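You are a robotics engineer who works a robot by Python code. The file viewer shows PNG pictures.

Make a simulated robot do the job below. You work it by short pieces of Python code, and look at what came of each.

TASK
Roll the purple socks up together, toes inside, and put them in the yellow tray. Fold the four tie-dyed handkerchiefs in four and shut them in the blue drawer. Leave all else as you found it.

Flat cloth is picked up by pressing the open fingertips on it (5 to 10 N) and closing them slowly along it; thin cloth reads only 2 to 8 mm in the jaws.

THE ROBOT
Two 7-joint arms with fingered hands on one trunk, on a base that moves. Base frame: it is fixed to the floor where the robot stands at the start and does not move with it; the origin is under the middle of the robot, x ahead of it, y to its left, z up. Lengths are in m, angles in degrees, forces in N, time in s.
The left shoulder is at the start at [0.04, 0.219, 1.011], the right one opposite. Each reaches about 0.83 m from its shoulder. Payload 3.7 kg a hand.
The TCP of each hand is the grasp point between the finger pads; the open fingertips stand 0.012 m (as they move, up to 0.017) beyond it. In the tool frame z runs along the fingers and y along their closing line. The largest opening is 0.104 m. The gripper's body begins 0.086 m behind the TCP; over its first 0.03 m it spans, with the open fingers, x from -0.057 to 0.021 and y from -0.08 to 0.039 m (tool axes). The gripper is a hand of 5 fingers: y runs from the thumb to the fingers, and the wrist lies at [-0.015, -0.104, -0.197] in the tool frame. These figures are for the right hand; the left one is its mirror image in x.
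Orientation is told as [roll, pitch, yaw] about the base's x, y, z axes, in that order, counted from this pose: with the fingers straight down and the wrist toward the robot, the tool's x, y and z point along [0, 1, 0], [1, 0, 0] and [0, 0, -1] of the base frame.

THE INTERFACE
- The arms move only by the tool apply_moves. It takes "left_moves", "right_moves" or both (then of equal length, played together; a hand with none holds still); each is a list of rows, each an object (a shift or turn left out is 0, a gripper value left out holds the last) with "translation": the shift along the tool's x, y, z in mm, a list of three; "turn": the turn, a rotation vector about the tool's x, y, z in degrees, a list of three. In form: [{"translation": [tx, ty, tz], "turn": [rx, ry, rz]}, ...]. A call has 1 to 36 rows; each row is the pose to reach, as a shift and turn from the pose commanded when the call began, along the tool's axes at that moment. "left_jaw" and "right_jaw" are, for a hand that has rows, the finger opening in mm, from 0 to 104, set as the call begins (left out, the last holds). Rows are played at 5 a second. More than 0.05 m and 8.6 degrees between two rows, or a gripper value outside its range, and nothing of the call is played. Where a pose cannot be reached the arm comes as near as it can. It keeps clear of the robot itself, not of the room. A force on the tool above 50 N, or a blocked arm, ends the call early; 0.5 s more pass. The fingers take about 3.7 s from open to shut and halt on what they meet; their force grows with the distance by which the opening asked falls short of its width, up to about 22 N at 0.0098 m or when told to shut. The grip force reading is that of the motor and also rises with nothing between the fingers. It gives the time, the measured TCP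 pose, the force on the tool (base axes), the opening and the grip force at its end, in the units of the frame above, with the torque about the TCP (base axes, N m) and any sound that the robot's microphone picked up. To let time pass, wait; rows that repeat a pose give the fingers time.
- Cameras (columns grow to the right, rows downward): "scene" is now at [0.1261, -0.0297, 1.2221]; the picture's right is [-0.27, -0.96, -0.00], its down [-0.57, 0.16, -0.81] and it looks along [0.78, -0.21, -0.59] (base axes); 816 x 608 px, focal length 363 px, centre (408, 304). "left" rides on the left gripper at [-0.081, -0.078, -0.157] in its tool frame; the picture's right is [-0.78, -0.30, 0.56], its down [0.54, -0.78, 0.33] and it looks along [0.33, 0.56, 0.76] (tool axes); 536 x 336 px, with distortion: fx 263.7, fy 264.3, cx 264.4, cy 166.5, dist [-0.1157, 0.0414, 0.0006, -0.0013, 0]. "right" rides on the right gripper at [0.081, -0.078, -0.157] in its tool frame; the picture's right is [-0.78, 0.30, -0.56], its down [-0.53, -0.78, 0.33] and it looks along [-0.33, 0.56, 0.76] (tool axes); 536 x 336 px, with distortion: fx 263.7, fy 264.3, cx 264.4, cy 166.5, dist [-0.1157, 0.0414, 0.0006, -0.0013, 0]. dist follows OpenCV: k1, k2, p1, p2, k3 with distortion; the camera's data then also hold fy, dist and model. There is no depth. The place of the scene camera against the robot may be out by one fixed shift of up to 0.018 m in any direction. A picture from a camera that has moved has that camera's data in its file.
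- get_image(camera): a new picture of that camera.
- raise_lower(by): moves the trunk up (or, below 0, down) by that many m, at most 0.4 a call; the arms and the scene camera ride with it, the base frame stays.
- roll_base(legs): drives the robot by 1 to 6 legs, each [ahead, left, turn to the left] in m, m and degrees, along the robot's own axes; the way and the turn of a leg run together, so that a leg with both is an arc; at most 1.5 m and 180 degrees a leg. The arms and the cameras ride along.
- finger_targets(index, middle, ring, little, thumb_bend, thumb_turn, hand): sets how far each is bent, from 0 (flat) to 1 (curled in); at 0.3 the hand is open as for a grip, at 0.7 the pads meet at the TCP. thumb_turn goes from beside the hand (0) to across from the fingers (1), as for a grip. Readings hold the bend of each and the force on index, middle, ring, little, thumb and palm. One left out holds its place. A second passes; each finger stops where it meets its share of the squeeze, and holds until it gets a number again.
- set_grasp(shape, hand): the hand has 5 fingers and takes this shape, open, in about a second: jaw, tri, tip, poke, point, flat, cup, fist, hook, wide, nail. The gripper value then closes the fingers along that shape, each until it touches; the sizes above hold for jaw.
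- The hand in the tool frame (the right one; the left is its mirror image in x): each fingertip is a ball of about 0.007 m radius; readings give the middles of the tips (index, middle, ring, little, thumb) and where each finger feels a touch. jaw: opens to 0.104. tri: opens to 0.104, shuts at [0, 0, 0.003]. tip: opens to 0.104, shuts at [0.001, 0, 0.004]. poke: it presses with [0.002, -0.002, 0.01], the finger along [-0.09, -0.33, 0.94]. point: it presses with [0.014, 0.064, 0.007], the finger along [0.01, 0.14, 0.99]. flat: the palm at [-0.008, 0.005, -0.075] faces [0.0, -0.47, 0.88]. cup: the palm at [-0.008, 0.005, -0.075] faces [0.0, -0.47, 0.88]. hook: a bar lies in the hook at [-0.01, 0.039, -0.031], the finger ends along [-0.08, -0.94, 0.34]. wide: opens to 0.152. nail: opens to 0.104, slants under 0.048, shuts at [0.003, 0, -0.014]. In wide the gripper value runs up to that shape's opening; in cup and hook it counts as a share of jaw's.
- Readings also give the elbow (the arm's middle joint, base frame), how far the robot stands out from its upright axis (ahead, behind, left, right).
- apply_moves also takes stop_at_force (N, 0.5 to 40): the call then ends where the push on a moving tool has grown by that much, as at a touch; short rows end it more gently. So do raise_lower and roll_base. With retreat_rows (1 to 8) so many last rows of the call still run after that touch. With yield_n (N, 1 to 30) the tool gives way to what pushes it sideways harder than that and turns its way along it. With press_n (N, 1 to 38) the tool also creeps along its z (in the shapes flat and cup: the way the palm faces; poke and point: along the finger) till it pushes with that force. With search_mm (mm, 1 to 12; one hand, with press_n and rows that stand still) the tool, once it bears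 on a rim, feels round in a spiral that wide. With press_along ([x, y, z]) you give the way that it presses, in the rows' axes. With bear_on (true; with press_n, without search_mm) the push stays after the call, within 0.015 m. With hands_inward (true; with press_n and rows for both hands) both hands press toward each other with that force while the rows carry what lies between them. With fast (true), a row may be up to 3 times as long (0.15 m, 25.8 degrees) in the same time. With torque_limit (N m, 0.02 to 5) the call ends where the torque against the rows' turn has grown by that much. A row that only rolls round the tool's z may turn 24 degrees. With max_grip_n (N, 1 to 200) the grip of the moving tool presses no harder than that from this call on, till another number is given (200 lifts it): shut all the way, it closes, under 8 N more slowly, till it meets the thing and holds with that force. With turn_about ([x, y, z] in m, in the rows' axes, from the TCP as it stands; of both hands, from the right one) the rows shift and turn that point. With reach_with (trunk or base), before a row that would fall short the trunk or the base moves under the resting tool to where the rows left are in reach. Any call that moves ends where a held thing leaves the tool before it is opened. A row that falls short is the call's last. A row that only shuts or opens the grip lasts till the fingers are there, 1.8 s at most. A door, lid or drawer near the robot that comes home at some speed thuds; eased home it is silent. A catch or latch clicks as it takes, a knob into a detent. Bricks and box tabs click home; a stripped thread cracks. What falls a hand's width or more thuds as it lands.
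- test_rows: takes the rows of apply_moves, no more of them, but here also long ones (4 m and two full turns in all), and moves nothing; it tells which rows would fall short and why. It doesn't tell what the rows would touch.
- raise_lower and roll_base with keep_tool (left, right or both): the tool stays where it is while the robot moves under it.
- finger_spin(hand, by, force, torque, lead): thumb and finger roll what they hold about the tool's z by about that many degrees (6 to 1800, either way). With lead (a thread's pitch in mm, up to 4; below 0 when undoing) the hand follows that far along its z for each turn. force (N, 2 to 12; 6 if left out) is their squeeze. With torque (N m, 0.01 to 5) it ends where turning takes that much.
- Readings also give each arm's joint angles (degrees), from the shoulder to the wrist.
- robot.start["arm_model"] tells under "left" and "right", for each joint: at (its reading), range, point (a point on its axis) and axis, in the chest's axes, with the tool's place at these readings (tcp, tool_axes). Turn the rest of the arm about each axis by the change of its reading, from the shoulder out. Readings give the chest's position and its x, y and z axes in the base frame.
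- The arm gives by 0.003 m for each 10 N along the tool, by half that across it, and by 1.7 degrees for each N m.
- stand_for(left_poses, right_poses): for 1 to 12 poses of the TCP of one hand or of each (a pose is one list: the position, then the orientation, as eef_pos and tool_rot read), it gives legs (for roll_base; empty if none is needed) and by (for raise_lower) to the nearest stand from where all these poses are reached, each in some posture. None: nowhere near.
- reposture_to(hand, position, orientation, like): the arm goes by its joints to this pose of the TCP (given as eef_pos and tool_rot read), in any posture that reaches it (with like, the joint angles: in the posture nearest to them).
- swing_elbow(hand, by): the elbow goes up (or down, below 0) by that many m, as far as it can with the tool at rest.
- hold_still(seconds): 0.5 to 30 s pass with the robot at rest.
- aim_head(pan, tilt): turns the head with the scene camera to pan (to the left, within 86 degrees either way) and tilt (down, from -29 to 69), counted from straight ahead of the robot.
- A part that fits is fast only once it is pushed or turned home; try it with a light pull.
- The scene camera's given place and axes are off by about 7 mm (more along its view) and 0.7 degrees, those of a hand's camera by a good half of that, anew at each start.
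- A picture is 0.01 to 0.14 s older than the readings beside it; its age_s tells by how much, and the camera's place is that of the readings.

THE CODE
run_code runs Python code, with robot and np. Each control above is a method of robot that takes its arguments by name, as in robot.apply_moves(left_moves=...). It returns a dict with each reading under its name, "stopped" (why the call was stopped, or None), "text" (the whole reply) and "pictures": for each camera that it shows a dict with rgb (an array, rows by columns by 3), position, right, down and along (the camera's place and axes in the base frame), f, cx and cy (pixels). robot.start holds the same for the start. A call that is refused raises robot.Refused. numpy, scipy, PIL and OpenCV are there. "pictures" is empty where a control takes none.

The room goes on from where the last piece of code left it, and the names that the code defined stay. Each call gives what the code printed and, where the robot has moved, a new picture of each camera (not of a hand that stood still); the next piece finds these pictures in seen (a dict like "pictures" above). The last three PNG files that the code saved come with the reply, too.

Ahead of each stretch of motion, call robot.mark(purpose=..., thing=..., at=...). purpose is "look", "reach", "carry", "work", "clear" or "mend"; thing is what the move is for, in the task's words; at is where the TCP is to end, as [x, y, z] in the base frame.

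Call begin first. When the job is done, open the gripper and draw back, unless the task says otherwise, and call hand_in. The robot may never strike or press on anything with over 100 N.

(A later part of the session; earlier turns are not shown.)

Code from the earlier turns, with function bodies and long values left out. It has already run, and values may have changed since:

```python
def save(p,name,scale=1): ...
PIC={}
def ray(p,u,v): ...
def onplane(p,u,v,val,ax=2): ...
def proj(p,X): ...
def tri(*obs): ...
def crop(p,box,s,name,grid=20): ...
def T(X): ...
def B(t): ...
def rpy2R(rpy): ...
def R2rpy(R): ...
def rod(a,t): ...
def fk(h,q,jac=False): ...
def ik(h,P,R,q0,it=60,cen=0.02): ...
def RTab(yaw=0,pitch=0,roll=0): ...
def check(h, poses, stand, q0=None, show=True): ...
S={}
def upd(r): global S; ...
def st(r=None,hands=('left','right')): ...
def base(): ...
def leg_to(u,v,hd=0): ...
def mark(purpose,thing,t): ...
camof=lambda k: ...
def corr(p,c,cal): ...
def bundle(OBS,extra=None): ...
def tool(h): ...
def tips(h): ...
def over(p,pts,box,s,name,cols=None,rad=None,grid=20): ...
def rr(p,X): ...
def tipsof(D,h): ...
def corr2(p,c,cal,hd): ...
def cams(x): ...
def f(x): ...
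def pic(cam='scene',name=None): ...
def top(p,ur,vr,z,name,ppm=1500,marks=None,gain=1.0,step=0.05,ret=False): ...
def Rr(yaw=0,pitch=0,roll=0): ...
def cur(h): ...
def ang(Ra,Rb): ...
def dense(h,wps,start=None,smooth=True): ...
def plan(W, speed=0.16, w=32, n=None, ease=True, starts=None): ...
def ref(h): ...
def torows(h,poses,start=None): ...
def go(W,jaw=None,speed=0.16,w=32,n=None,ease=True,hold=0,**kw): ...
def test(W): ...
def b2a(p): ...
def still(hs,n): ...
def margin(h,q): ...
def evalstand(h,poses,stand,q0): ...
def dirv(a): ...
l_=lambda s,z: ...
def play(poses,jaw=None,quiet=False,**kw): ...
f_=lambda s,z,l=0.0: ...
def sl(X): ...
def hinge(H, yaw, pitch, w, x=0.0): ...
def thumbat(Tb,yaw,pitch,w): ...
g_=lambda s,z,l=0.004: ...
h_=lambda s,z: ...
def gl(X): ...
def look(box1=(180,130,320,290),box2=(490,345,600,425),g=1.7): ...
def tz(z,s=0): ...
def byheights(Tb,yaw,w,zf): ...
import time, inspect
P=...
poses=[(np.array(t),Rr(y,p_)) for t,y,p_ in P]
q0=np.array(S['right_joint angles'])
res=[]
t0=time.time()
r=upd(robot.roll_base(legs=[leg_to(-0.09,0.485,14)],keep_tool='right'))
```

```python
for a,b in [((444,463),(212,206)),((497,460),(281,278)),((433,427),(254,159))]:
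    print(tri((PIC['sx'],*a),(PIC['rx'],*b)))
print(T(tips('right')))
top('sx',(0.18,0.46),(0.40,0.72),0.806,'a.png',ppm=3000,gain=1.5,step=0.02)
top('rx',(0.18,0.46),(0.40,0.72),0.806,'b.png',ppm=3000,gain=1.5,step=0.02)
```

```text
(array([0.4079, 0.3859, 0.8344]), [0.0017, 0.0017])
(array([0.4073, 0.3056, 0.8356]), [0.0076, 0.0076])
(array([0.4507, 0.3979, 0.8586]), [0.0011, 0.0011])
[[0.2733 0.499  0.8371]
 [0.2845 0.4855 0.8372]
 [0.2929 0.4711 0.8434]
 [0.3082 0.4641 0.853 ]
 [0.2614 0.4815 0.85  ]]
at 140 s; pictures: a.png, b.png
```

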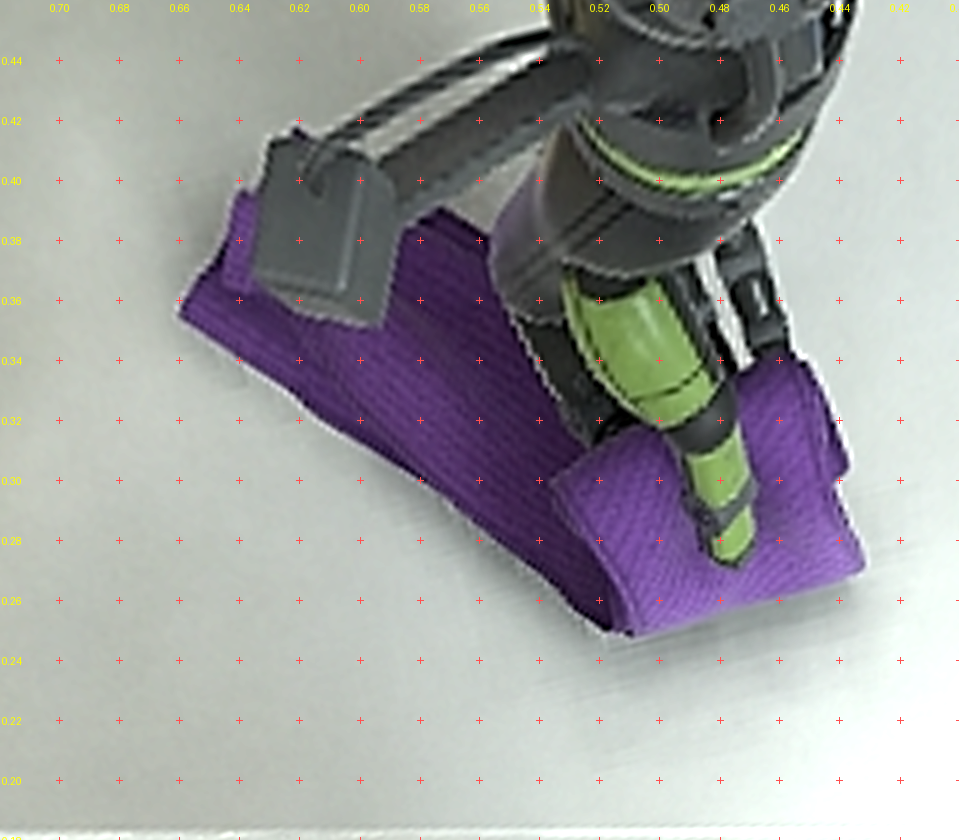

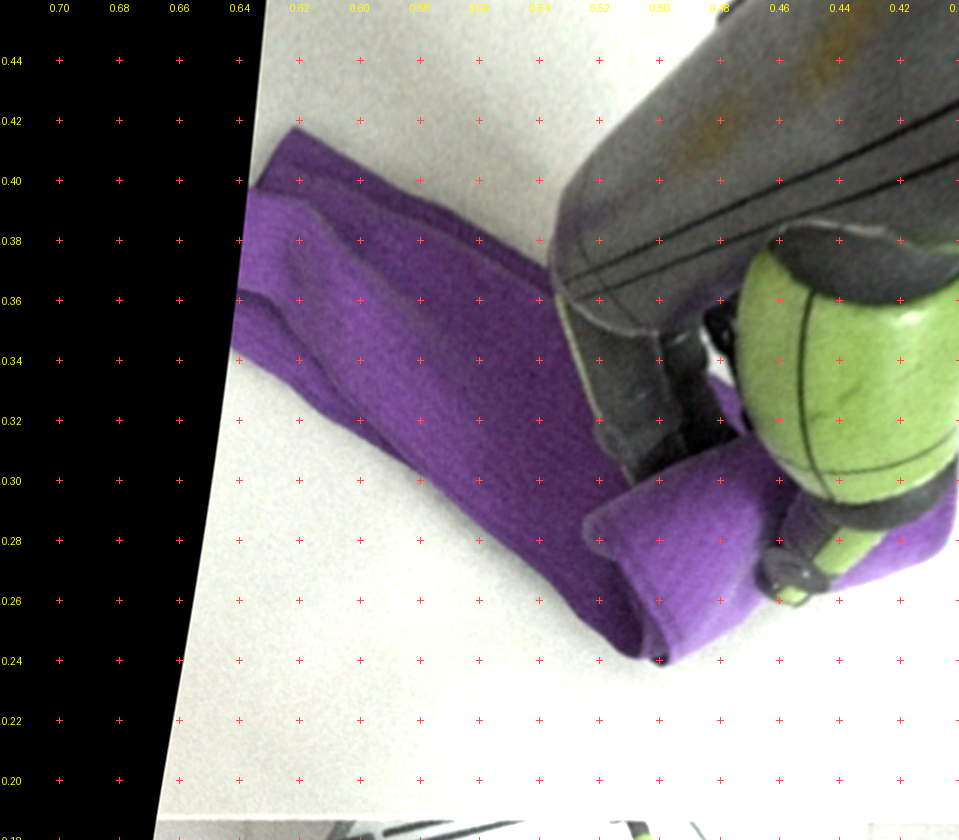

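```python
mark('work','purple socks',(0.296,0.513,0.838))
W={'right':[((0.286,0.502,0.844),Rr(50,48)),((0.296,0.513,0.8385),Rr(56,60))]}
test(W)
go(W,speed=0.06,w=25)
look((170,120,330,290),(360,345,500,490))
print(T(tips('right')))
```

```text
every row is in reach
right fingertips at the last pose, as now bent (base frame): [[0.461, 0.375, 0.828], [0.47, 0.36, 0.829], [0.48, 0.347, 0.836], [0.497, 0.341, 0.841], [0.453, 0.363, 0.85]]
t 142.7 stopped: None
  right T [0.2953 0.5133 0.8386] rpyT [ 0.2 59.9 56.4] F [ 0.7 -0.1 -0.3] w 0.0048 g 0.2 ff [0.0, 0.0, 0.0, 0.0, 0.0, 0.0] q [  90    7 -117   76  -73   85 -157]
[[0.2905 0.5185 0.8283]
 [0.3051 0.5087 0.8285]
 [0.3187 0.4996 0.8353]
 [0.3373 0.4999 0.841 ]
 [0.2881 0.5045 0.8487]]
at 143 s; pictures: scene, right, a.png, b.png
```

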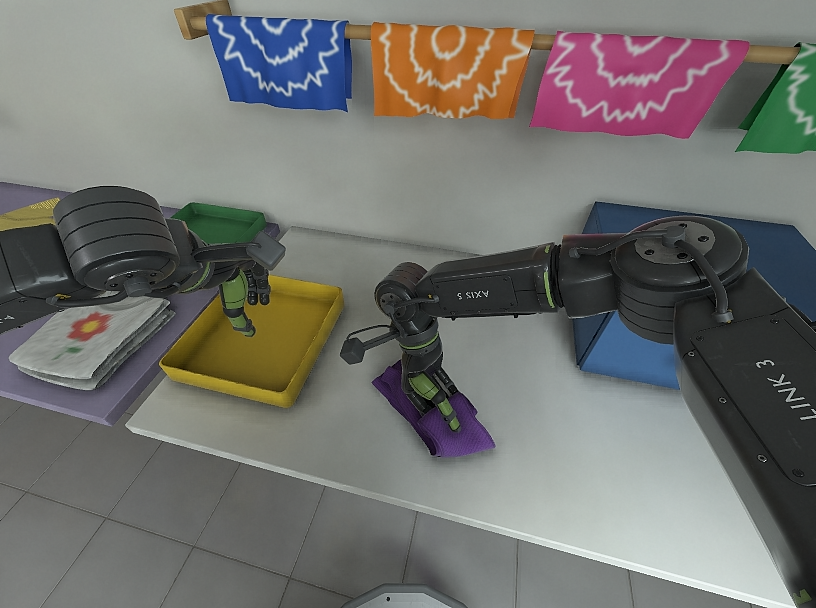

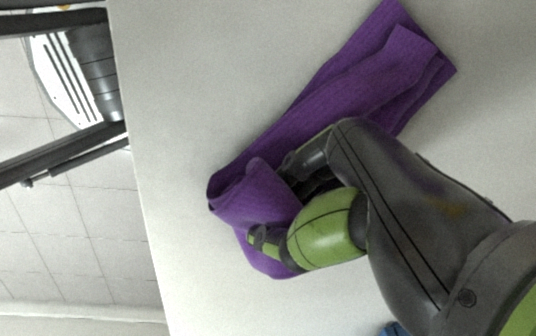

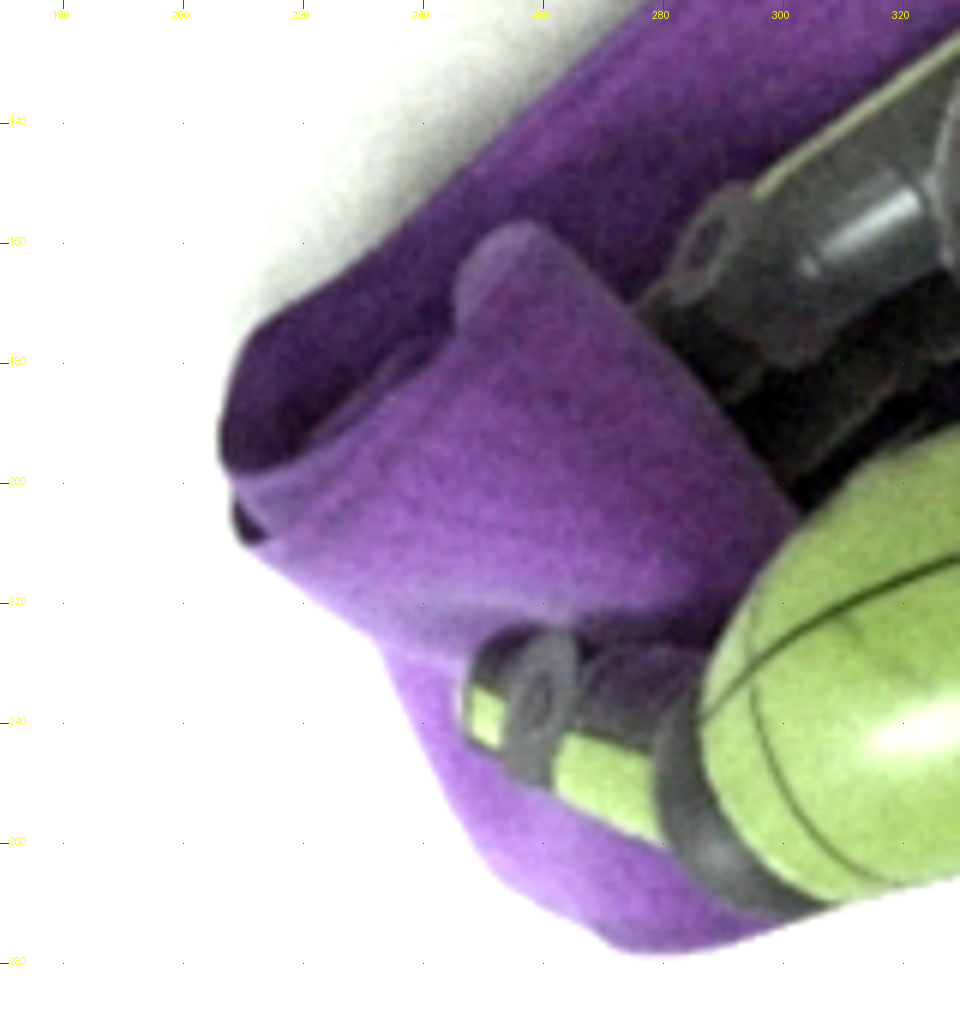

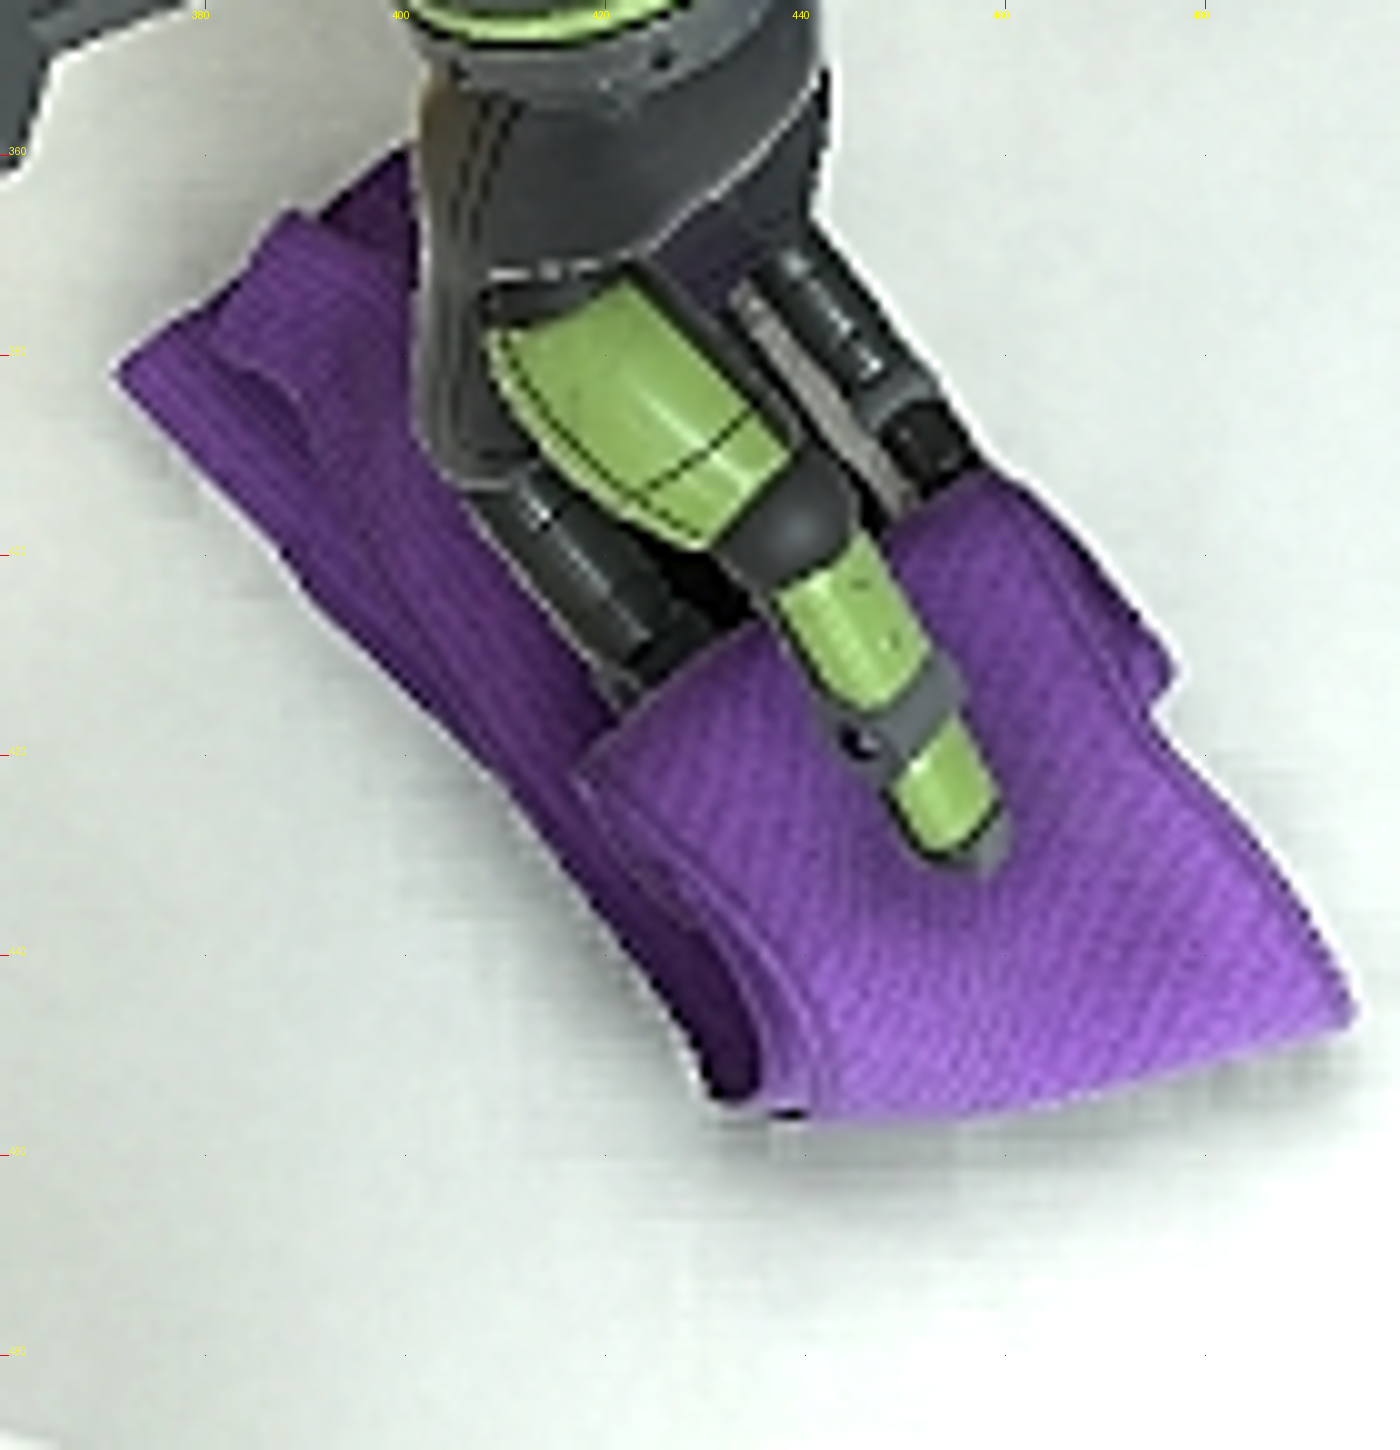

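```python
mark('work','purple socks',(0.305,0.528,0.834))
Tb=T(tips('right'))[4]; d=dirv(56)
def tb(z,f=0): 
    x=Tb+d*f; x[2]=z; return x
rows=[thumbat(tb(z,f),56,p_,w) for z,f,p_,w in[(0.847,0.001,53,9),(0.844,0.002,45,14),(0.841,0.003,37,16)]]
play({'right':rows},jaw={'right':16})
rows=[thumbat(tb(z,f),56,p_,w) for z,f,p_,w in[(0.839,0.003,30,21),(0.837,0.003,23,27),(0.835,0.003,16,33),(0.833,0.003,10,38),(0.832,0.003,6,42),(0.831,0.003,3,44)]]
play({'right':rows},jaw={'right':44})
print(T(tips('right')))
look((170,110,330,300),(360,345,510,490))
```

```text
t 143.9 stopped: None
  right T [0.2969 0.5183 0.8344] rpyT [-0.  37.  56.3] F [ 0.8 -0.3 -0.6] w 0.0137 g 0.0 ff [0.1, 0.0, 0.1, 0.0, 0.0, 0.0] q [  95   20 -116  100  -89   65 -144]
t 145.5 stopped: None
  right T [0.3061 0.5306 0.8323] rpyT [ 0.2  2.9 56. ] F [-0.2 -0.1 -0.1] w 0.0415 g 0.0 ff [0.0, 0.0, 0.0, 0.0, 0.0, 0.0] q [  89   38 -116  122 -138   48 -117]
[[0.3168 0.5579 0.8269]
 [0.3314 0.5485 0.8267]
 [0.3461 0.5398 0.8309]
 [0.3597 0.5342 0.8426]
 [0.2895 0.5051 0.831 ]]
at 146 s; pictures: scene, right, a.png, b.png
```

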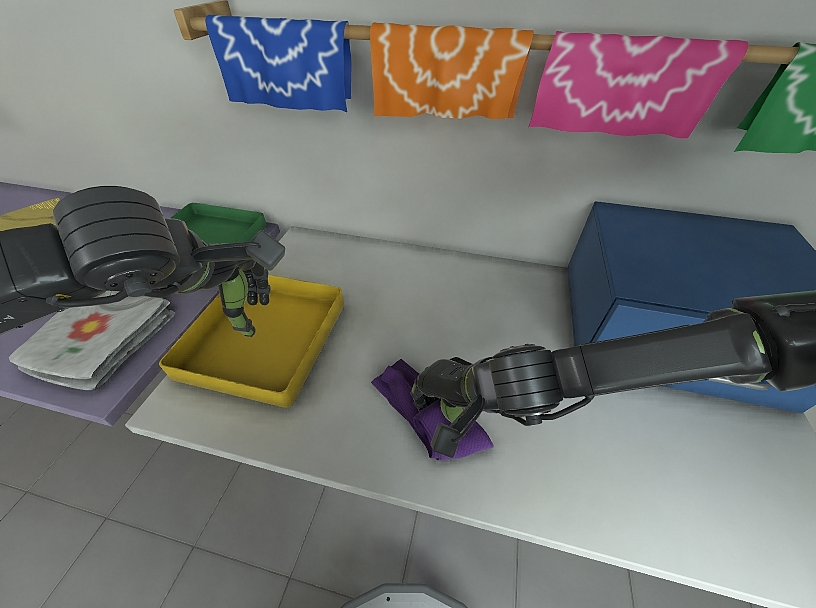

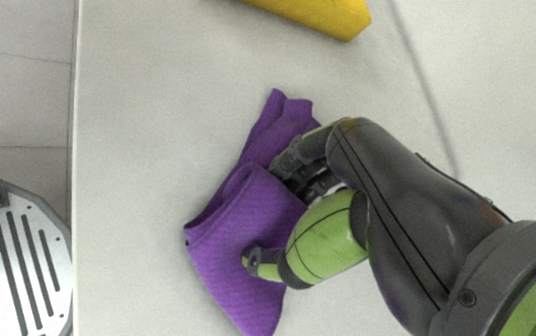

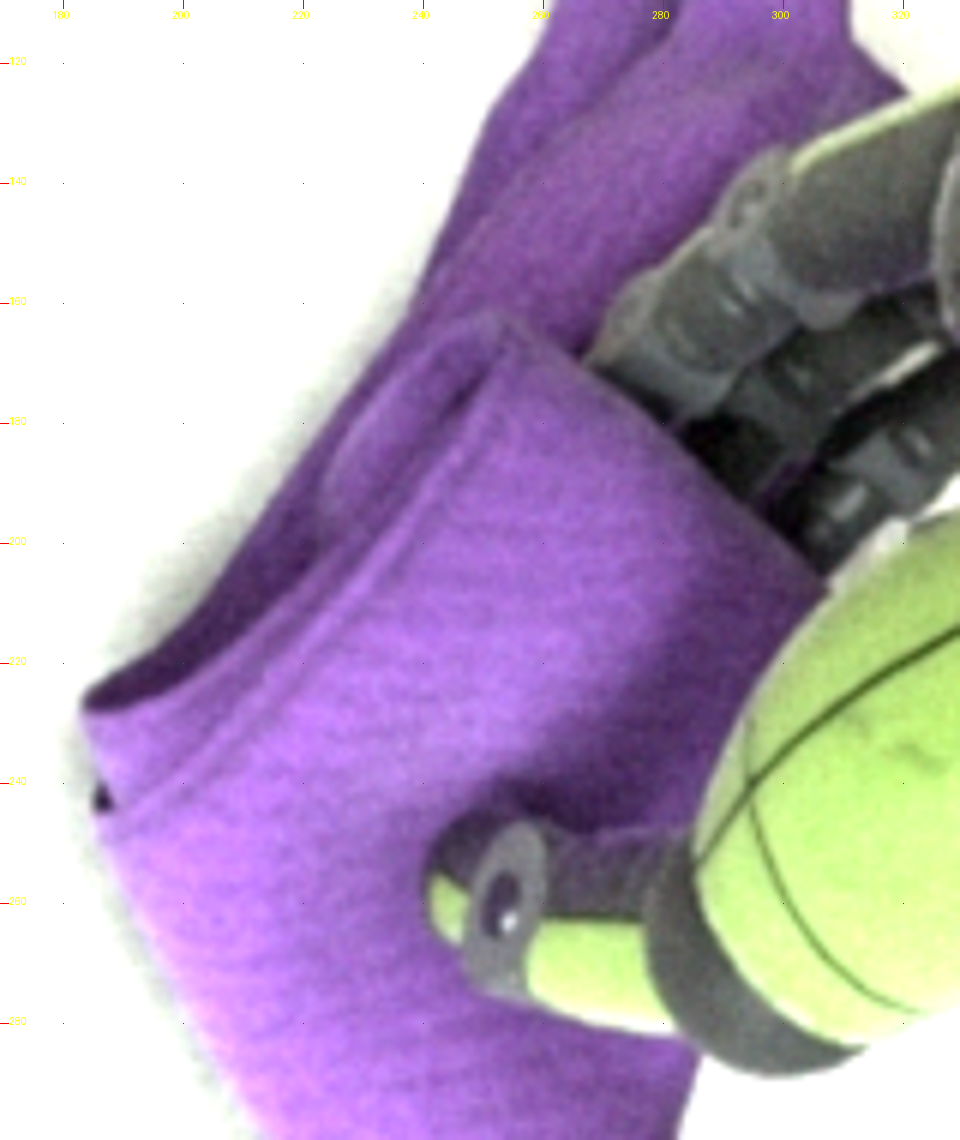

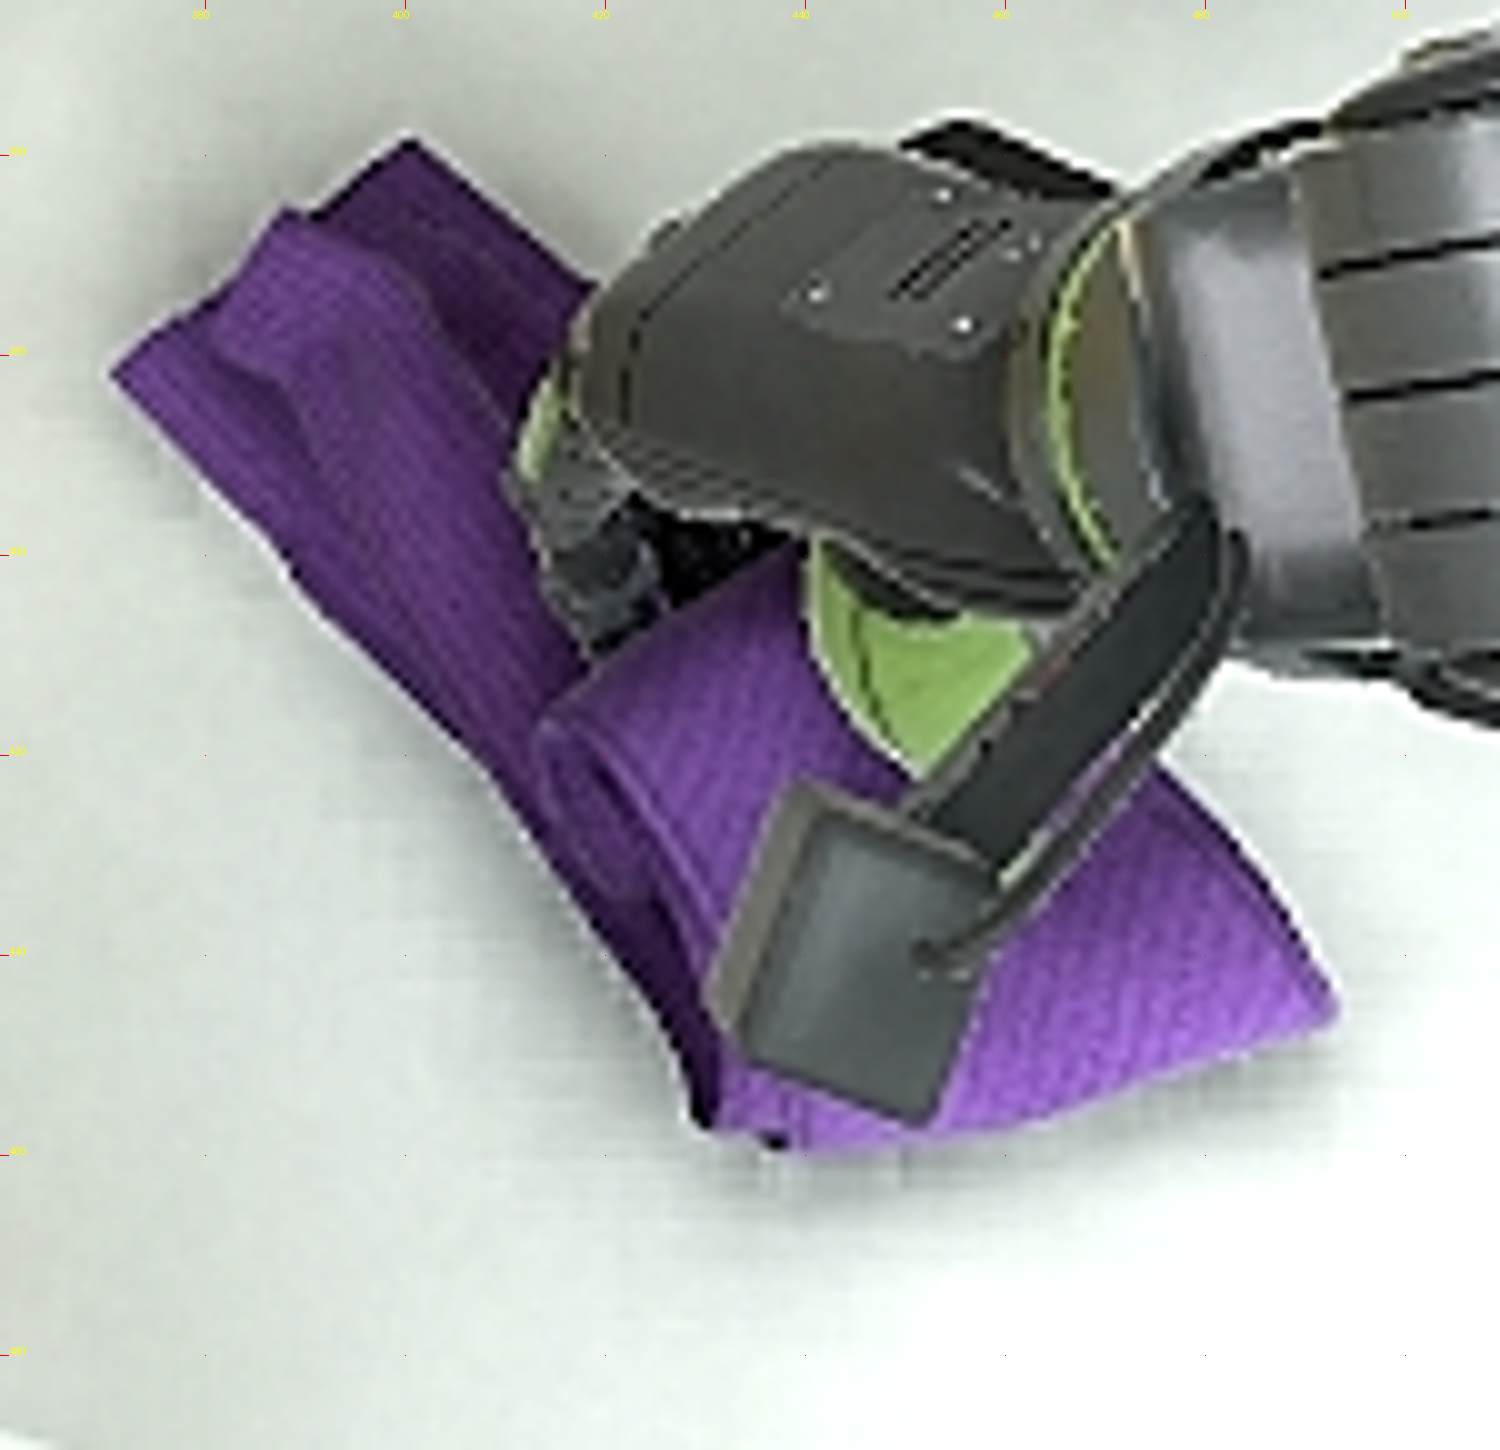

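```python
mark('work','purple socks',(0.293,0.51,0.848))
Tb=T(tips('right'))[4]
rows=[thumbat(tb(z,f),56,p_,w) for z,f,p_,w in[(0.831,0,3,49),(0.830,0,2,55),(0.830,0,2,60),(0.832,0,2,62)]]
play({'right':rows},jaw={'right':62},quiet=True)
rows=[thumbat(tb(z,f),y,p_,w) for z,f,y,p_,w in[(0.838,0,56,2,67),(0.846,-0.001,55,1,73),(0.851,-0.008,54,0,78),(0.852,-0.018,53,0,84),(0.852,-0.029,52,0,90),(0.851,-0.040,52,0,96),(0.849,-0.050,52,0,101),(0.847,-0.055,52,0,104)]]
play({'right':rows},jaw={'right':104})
print(T(tips('right')))
look((150,90,350,336),(360,345,510,490))
top('rx',(0.18,0.46),(0.40,0.72),0.815,'c.png',ppm=3000,gain=1.5,step=0.02,marks=T(tips('right')))
```

```text
t 149.5 stopped: None
  right T [0.2954 0.5071 0.8501] rpyT [ 0.   0.1 52.3] F [0.2 0.1 0. ] w 0.0987 g 0.3 ff [0.0, 0.0, 0.0, 0.0, 0.0, 0.0] q [  88   44 -114  130 -144   52 -112]
[[0.3268 0.5577 0.8472]
 [0.3392 0.547  0.8456]
 [0.3541 0.5376 0.8504]
 [0.3622 0.5241 0.8685]
 [0.2591 0.4604 0.8477]]
at 149 s; pictures: scene, right, a.png, b.png, c.png
```

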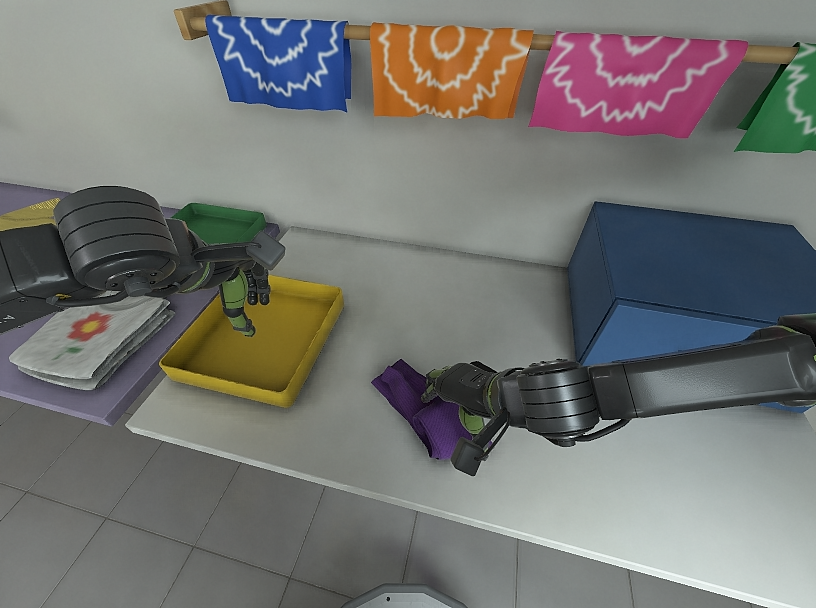

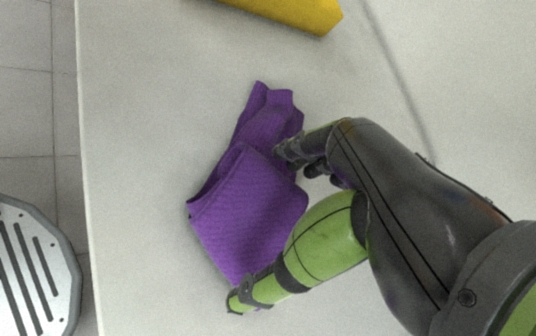

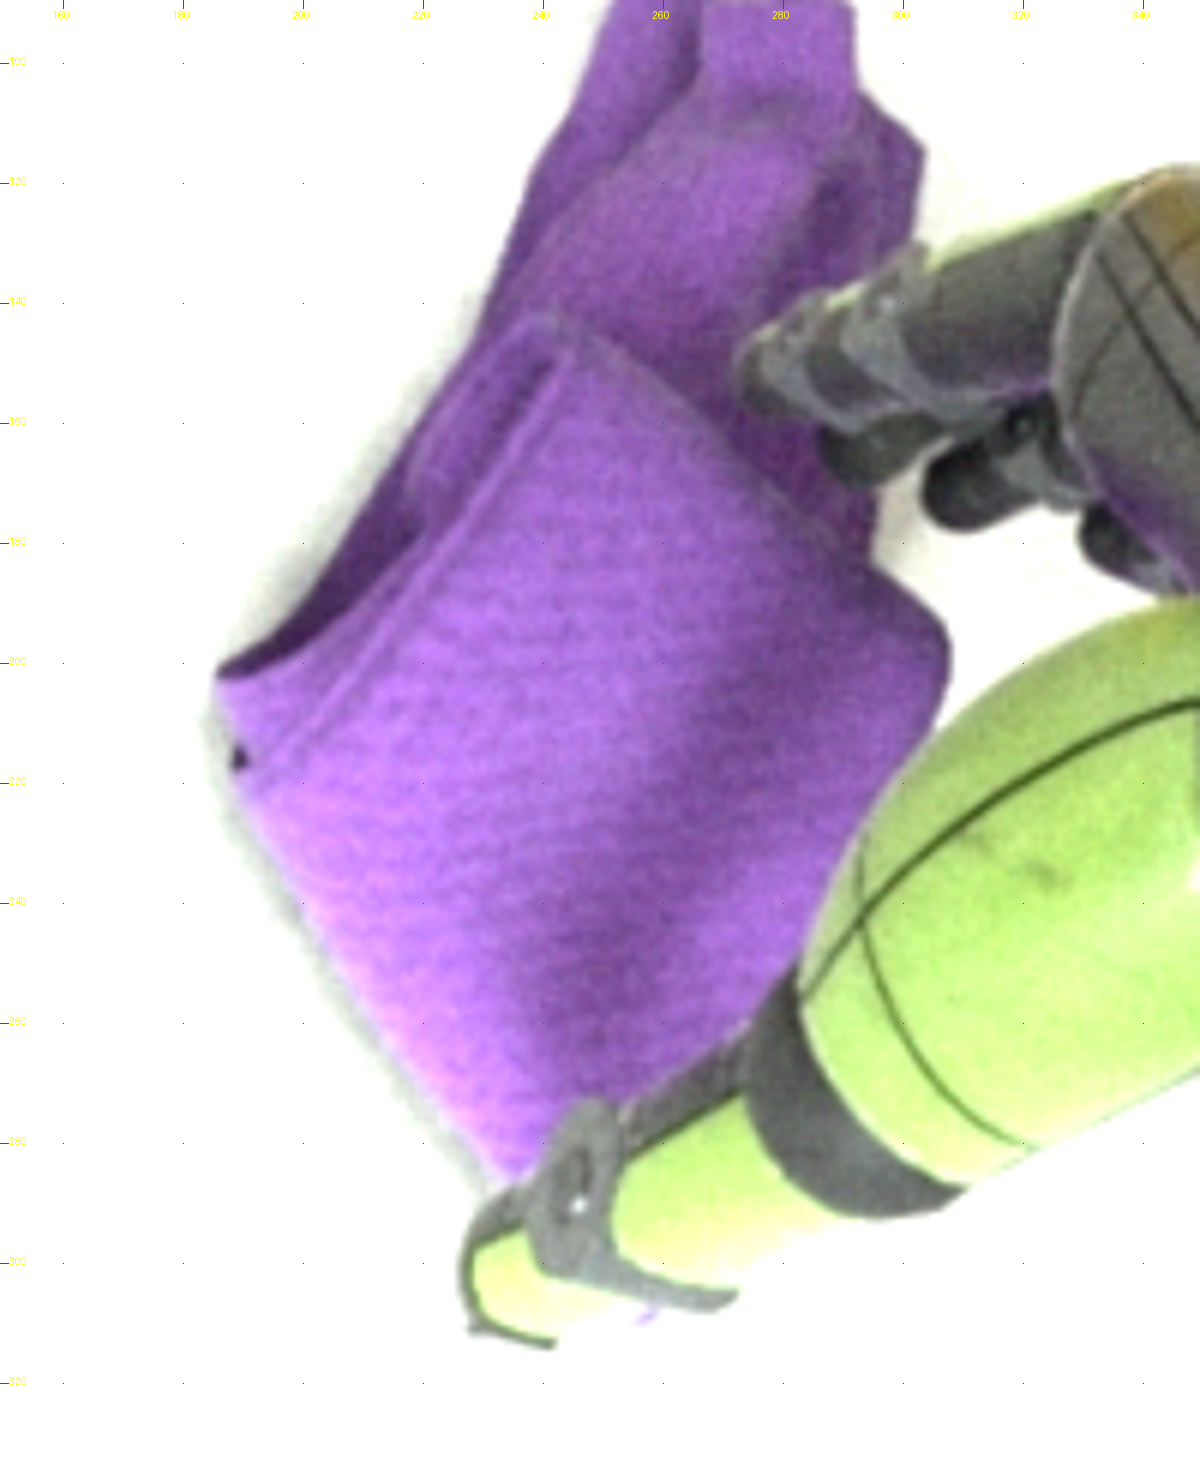

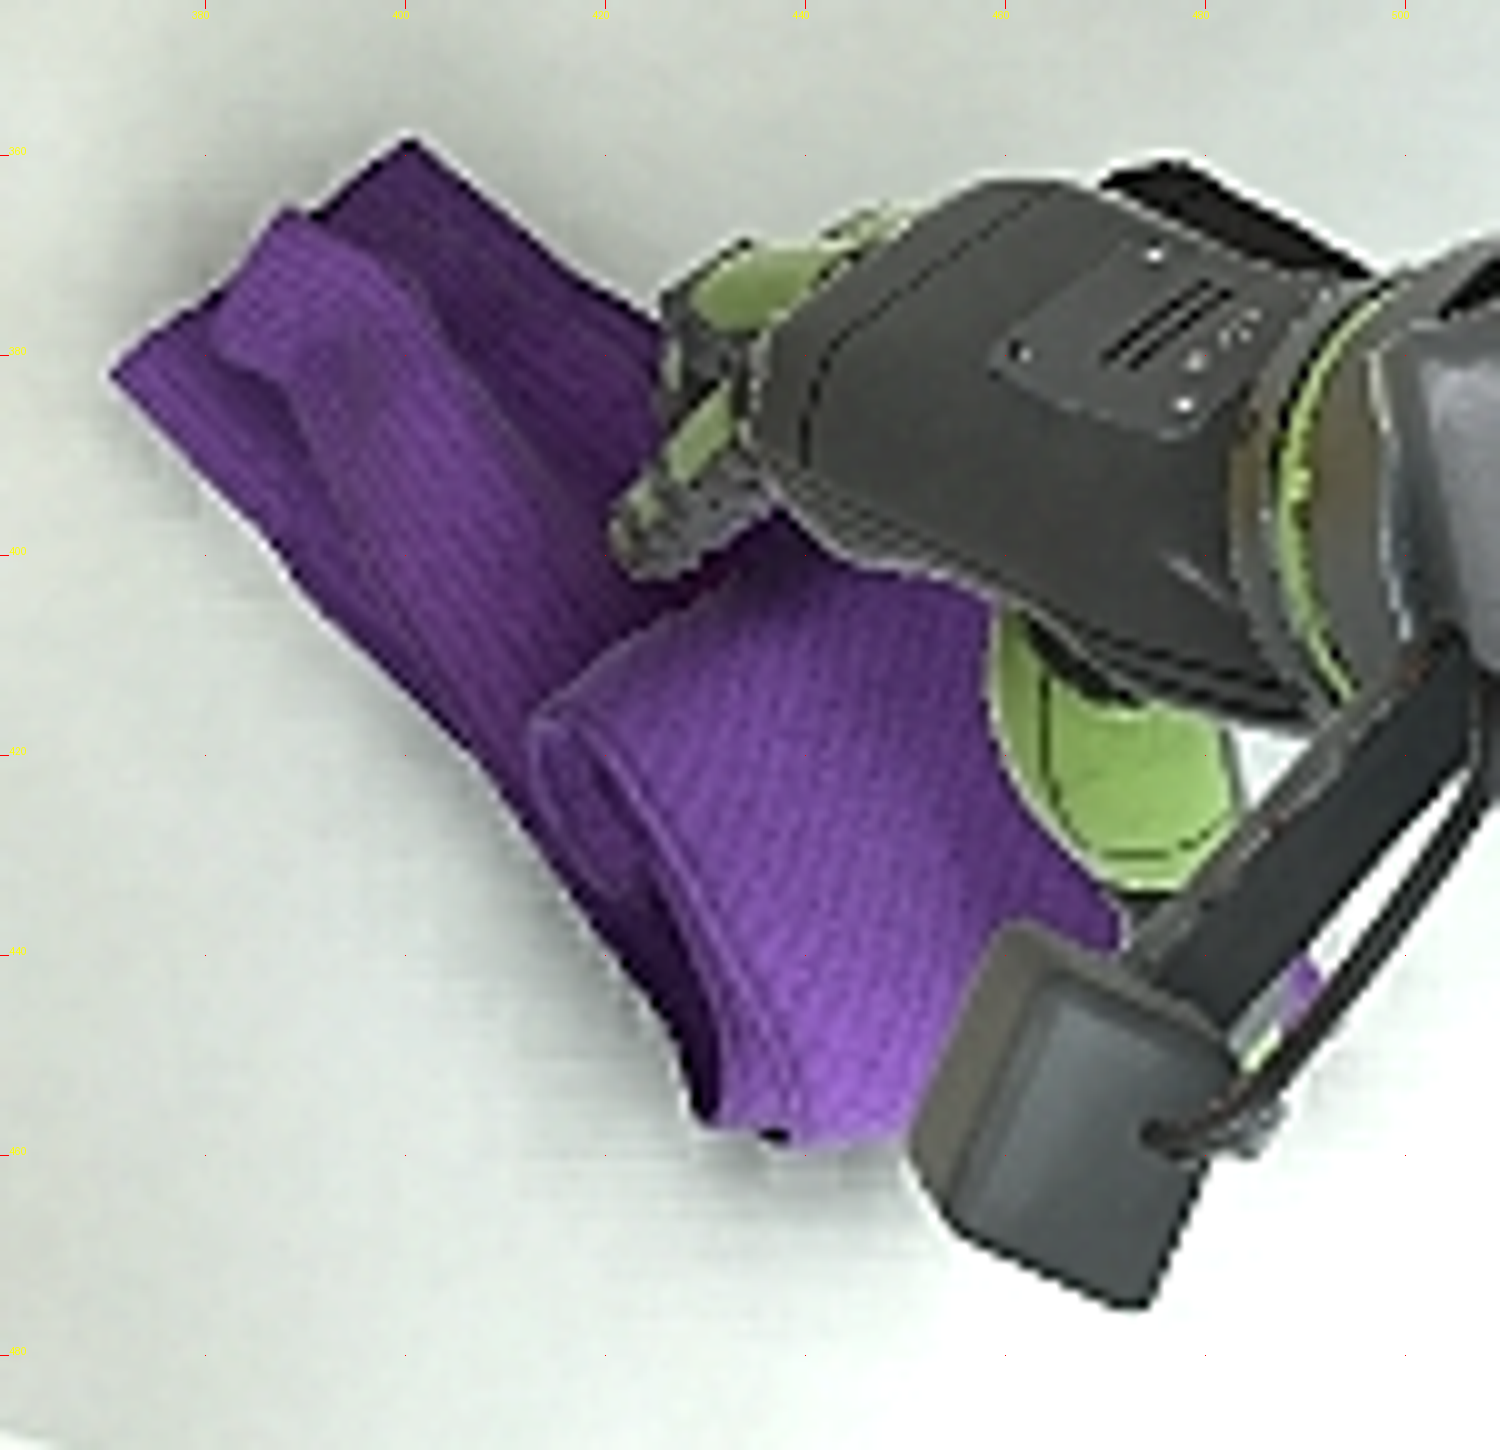

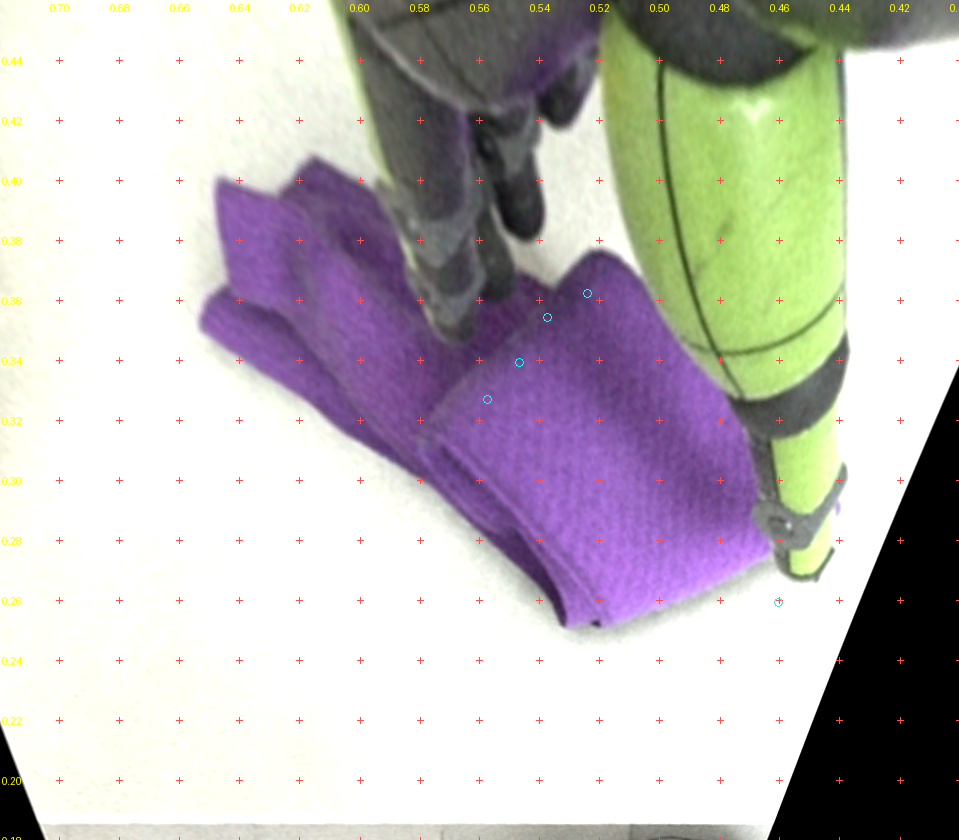

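```python
for a,b in [((414,416),(242,142)),((429,457),(185,202)),((422,435),(217,175))]:
    X,e=tri((PIC['sx'],*a),(PIC['rx'],*b));print(T(X),e)
for z in(0.81,0.825,0.835):
    print(z,[np.round(T(onplane(PIC['rx'],*b,z))[:2],3) for b in[(242,142),(270,163),(295,184),(308,197),(190,222),(210,258),(234,287)]])
print([np.round(T(onplane(PIC['sx'],*b,0.83))[:2],3) for b in[(414,416),(428,405),(438,398)]])
```

```text
[0.2894 0.5659 0.8495] [0.0008, 0.0008]
[0.2527 0.5335 0.8053] [0.0015, 0.0015]
[0.2766 0.5495 0.8215] [0.0016, 0.0016]
0.81 [array([0.317, 0.583]), array([0.344, 0.56 ]), array([0.369, 0.536]), array([0.382, 0.52 ]), array([0.254, 0.517]), array([0.264, 0.488]), array([0.278, 0.462])]
0.825 [array([0.307, 0.576]), array([0.332, 0.555]), array([0.355, 0.533]), array([0.367, 0.518]), array([0.248, 0.516]), array([0.258, 0.489]), array([0.271, 0.465])]
0.835 [array([0.3  , 0.572]), array([0.323, 0.552]), array([0.345, 0.531]), array([0.357, 0.517]), array([0.245, 0.515]), array([0.253, 0.489]), array([0.266, 0.466])]
[array([0.298, 0.568]), array([0.323, 0.551]), array([0.339, 0.537])]
at 149 s; pictures: none, as the robot has not moved
```

```python
mark('work','purple socks',(0.275,0.49,0.822))
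d=dirv(52); lft=dirv(142)
P0=np.array([0.2954,0.5071,0.85])+0.007*d+0.006*lft
P1=P0.copy();P1[2]=0.8225
Tb=P1+Rr(52,-4)@np.array([0,-0.059,0.002]); print(P1,Tb)
end=thumbat(Tb+0.008*d,52,-5,30); print(end[0])
test({'right':[(P1,Rr(52,-4)),end]})
go({'right':[(P0-[0,0,0.004],Rr(52,-1)),(P1,Rr(52,-4))]},speed=0.05)
print(T(tips('right')))
look((150,90,350,336),(360,345,510,490))
```

```text
[0.295  0.5163 0.8225] [0.2588 0.47   0.8164]
[0.2774 0.4938 0.8213]
every row is in reach
right fingertips at the last pose, as now bent (base frame): [[0.486, 0.393, 0.824], [0.494, 0.378, 0.823], [0.503, 0.363, 0.827], [0.505, 0.347, 0.844], [0.388, 0.328, 0.814]]
t 150.8 stopped: None
  right T [0.2945 0.516  0.8227] rpyT [ 0.  -3.7 52.1] F [-0.1 -0.1 -0.2] w 0.0987 g 0.0 ff [0.1, 0.0, 0.1, 0.0, 0.1, 0.0] q [  81   44 -114  128 -156   51 -108]
[[0.3261 0.5665 0.8237]
 [0.3385 0.5558 0.8221]
 [0.3532 0.5462 0.827 ]
 [0.3606 0.5317 0.8447]
 [0.2582 0.4696 0.8164]]
at 151 s; pictures: scene, right, a.png, b.png
```

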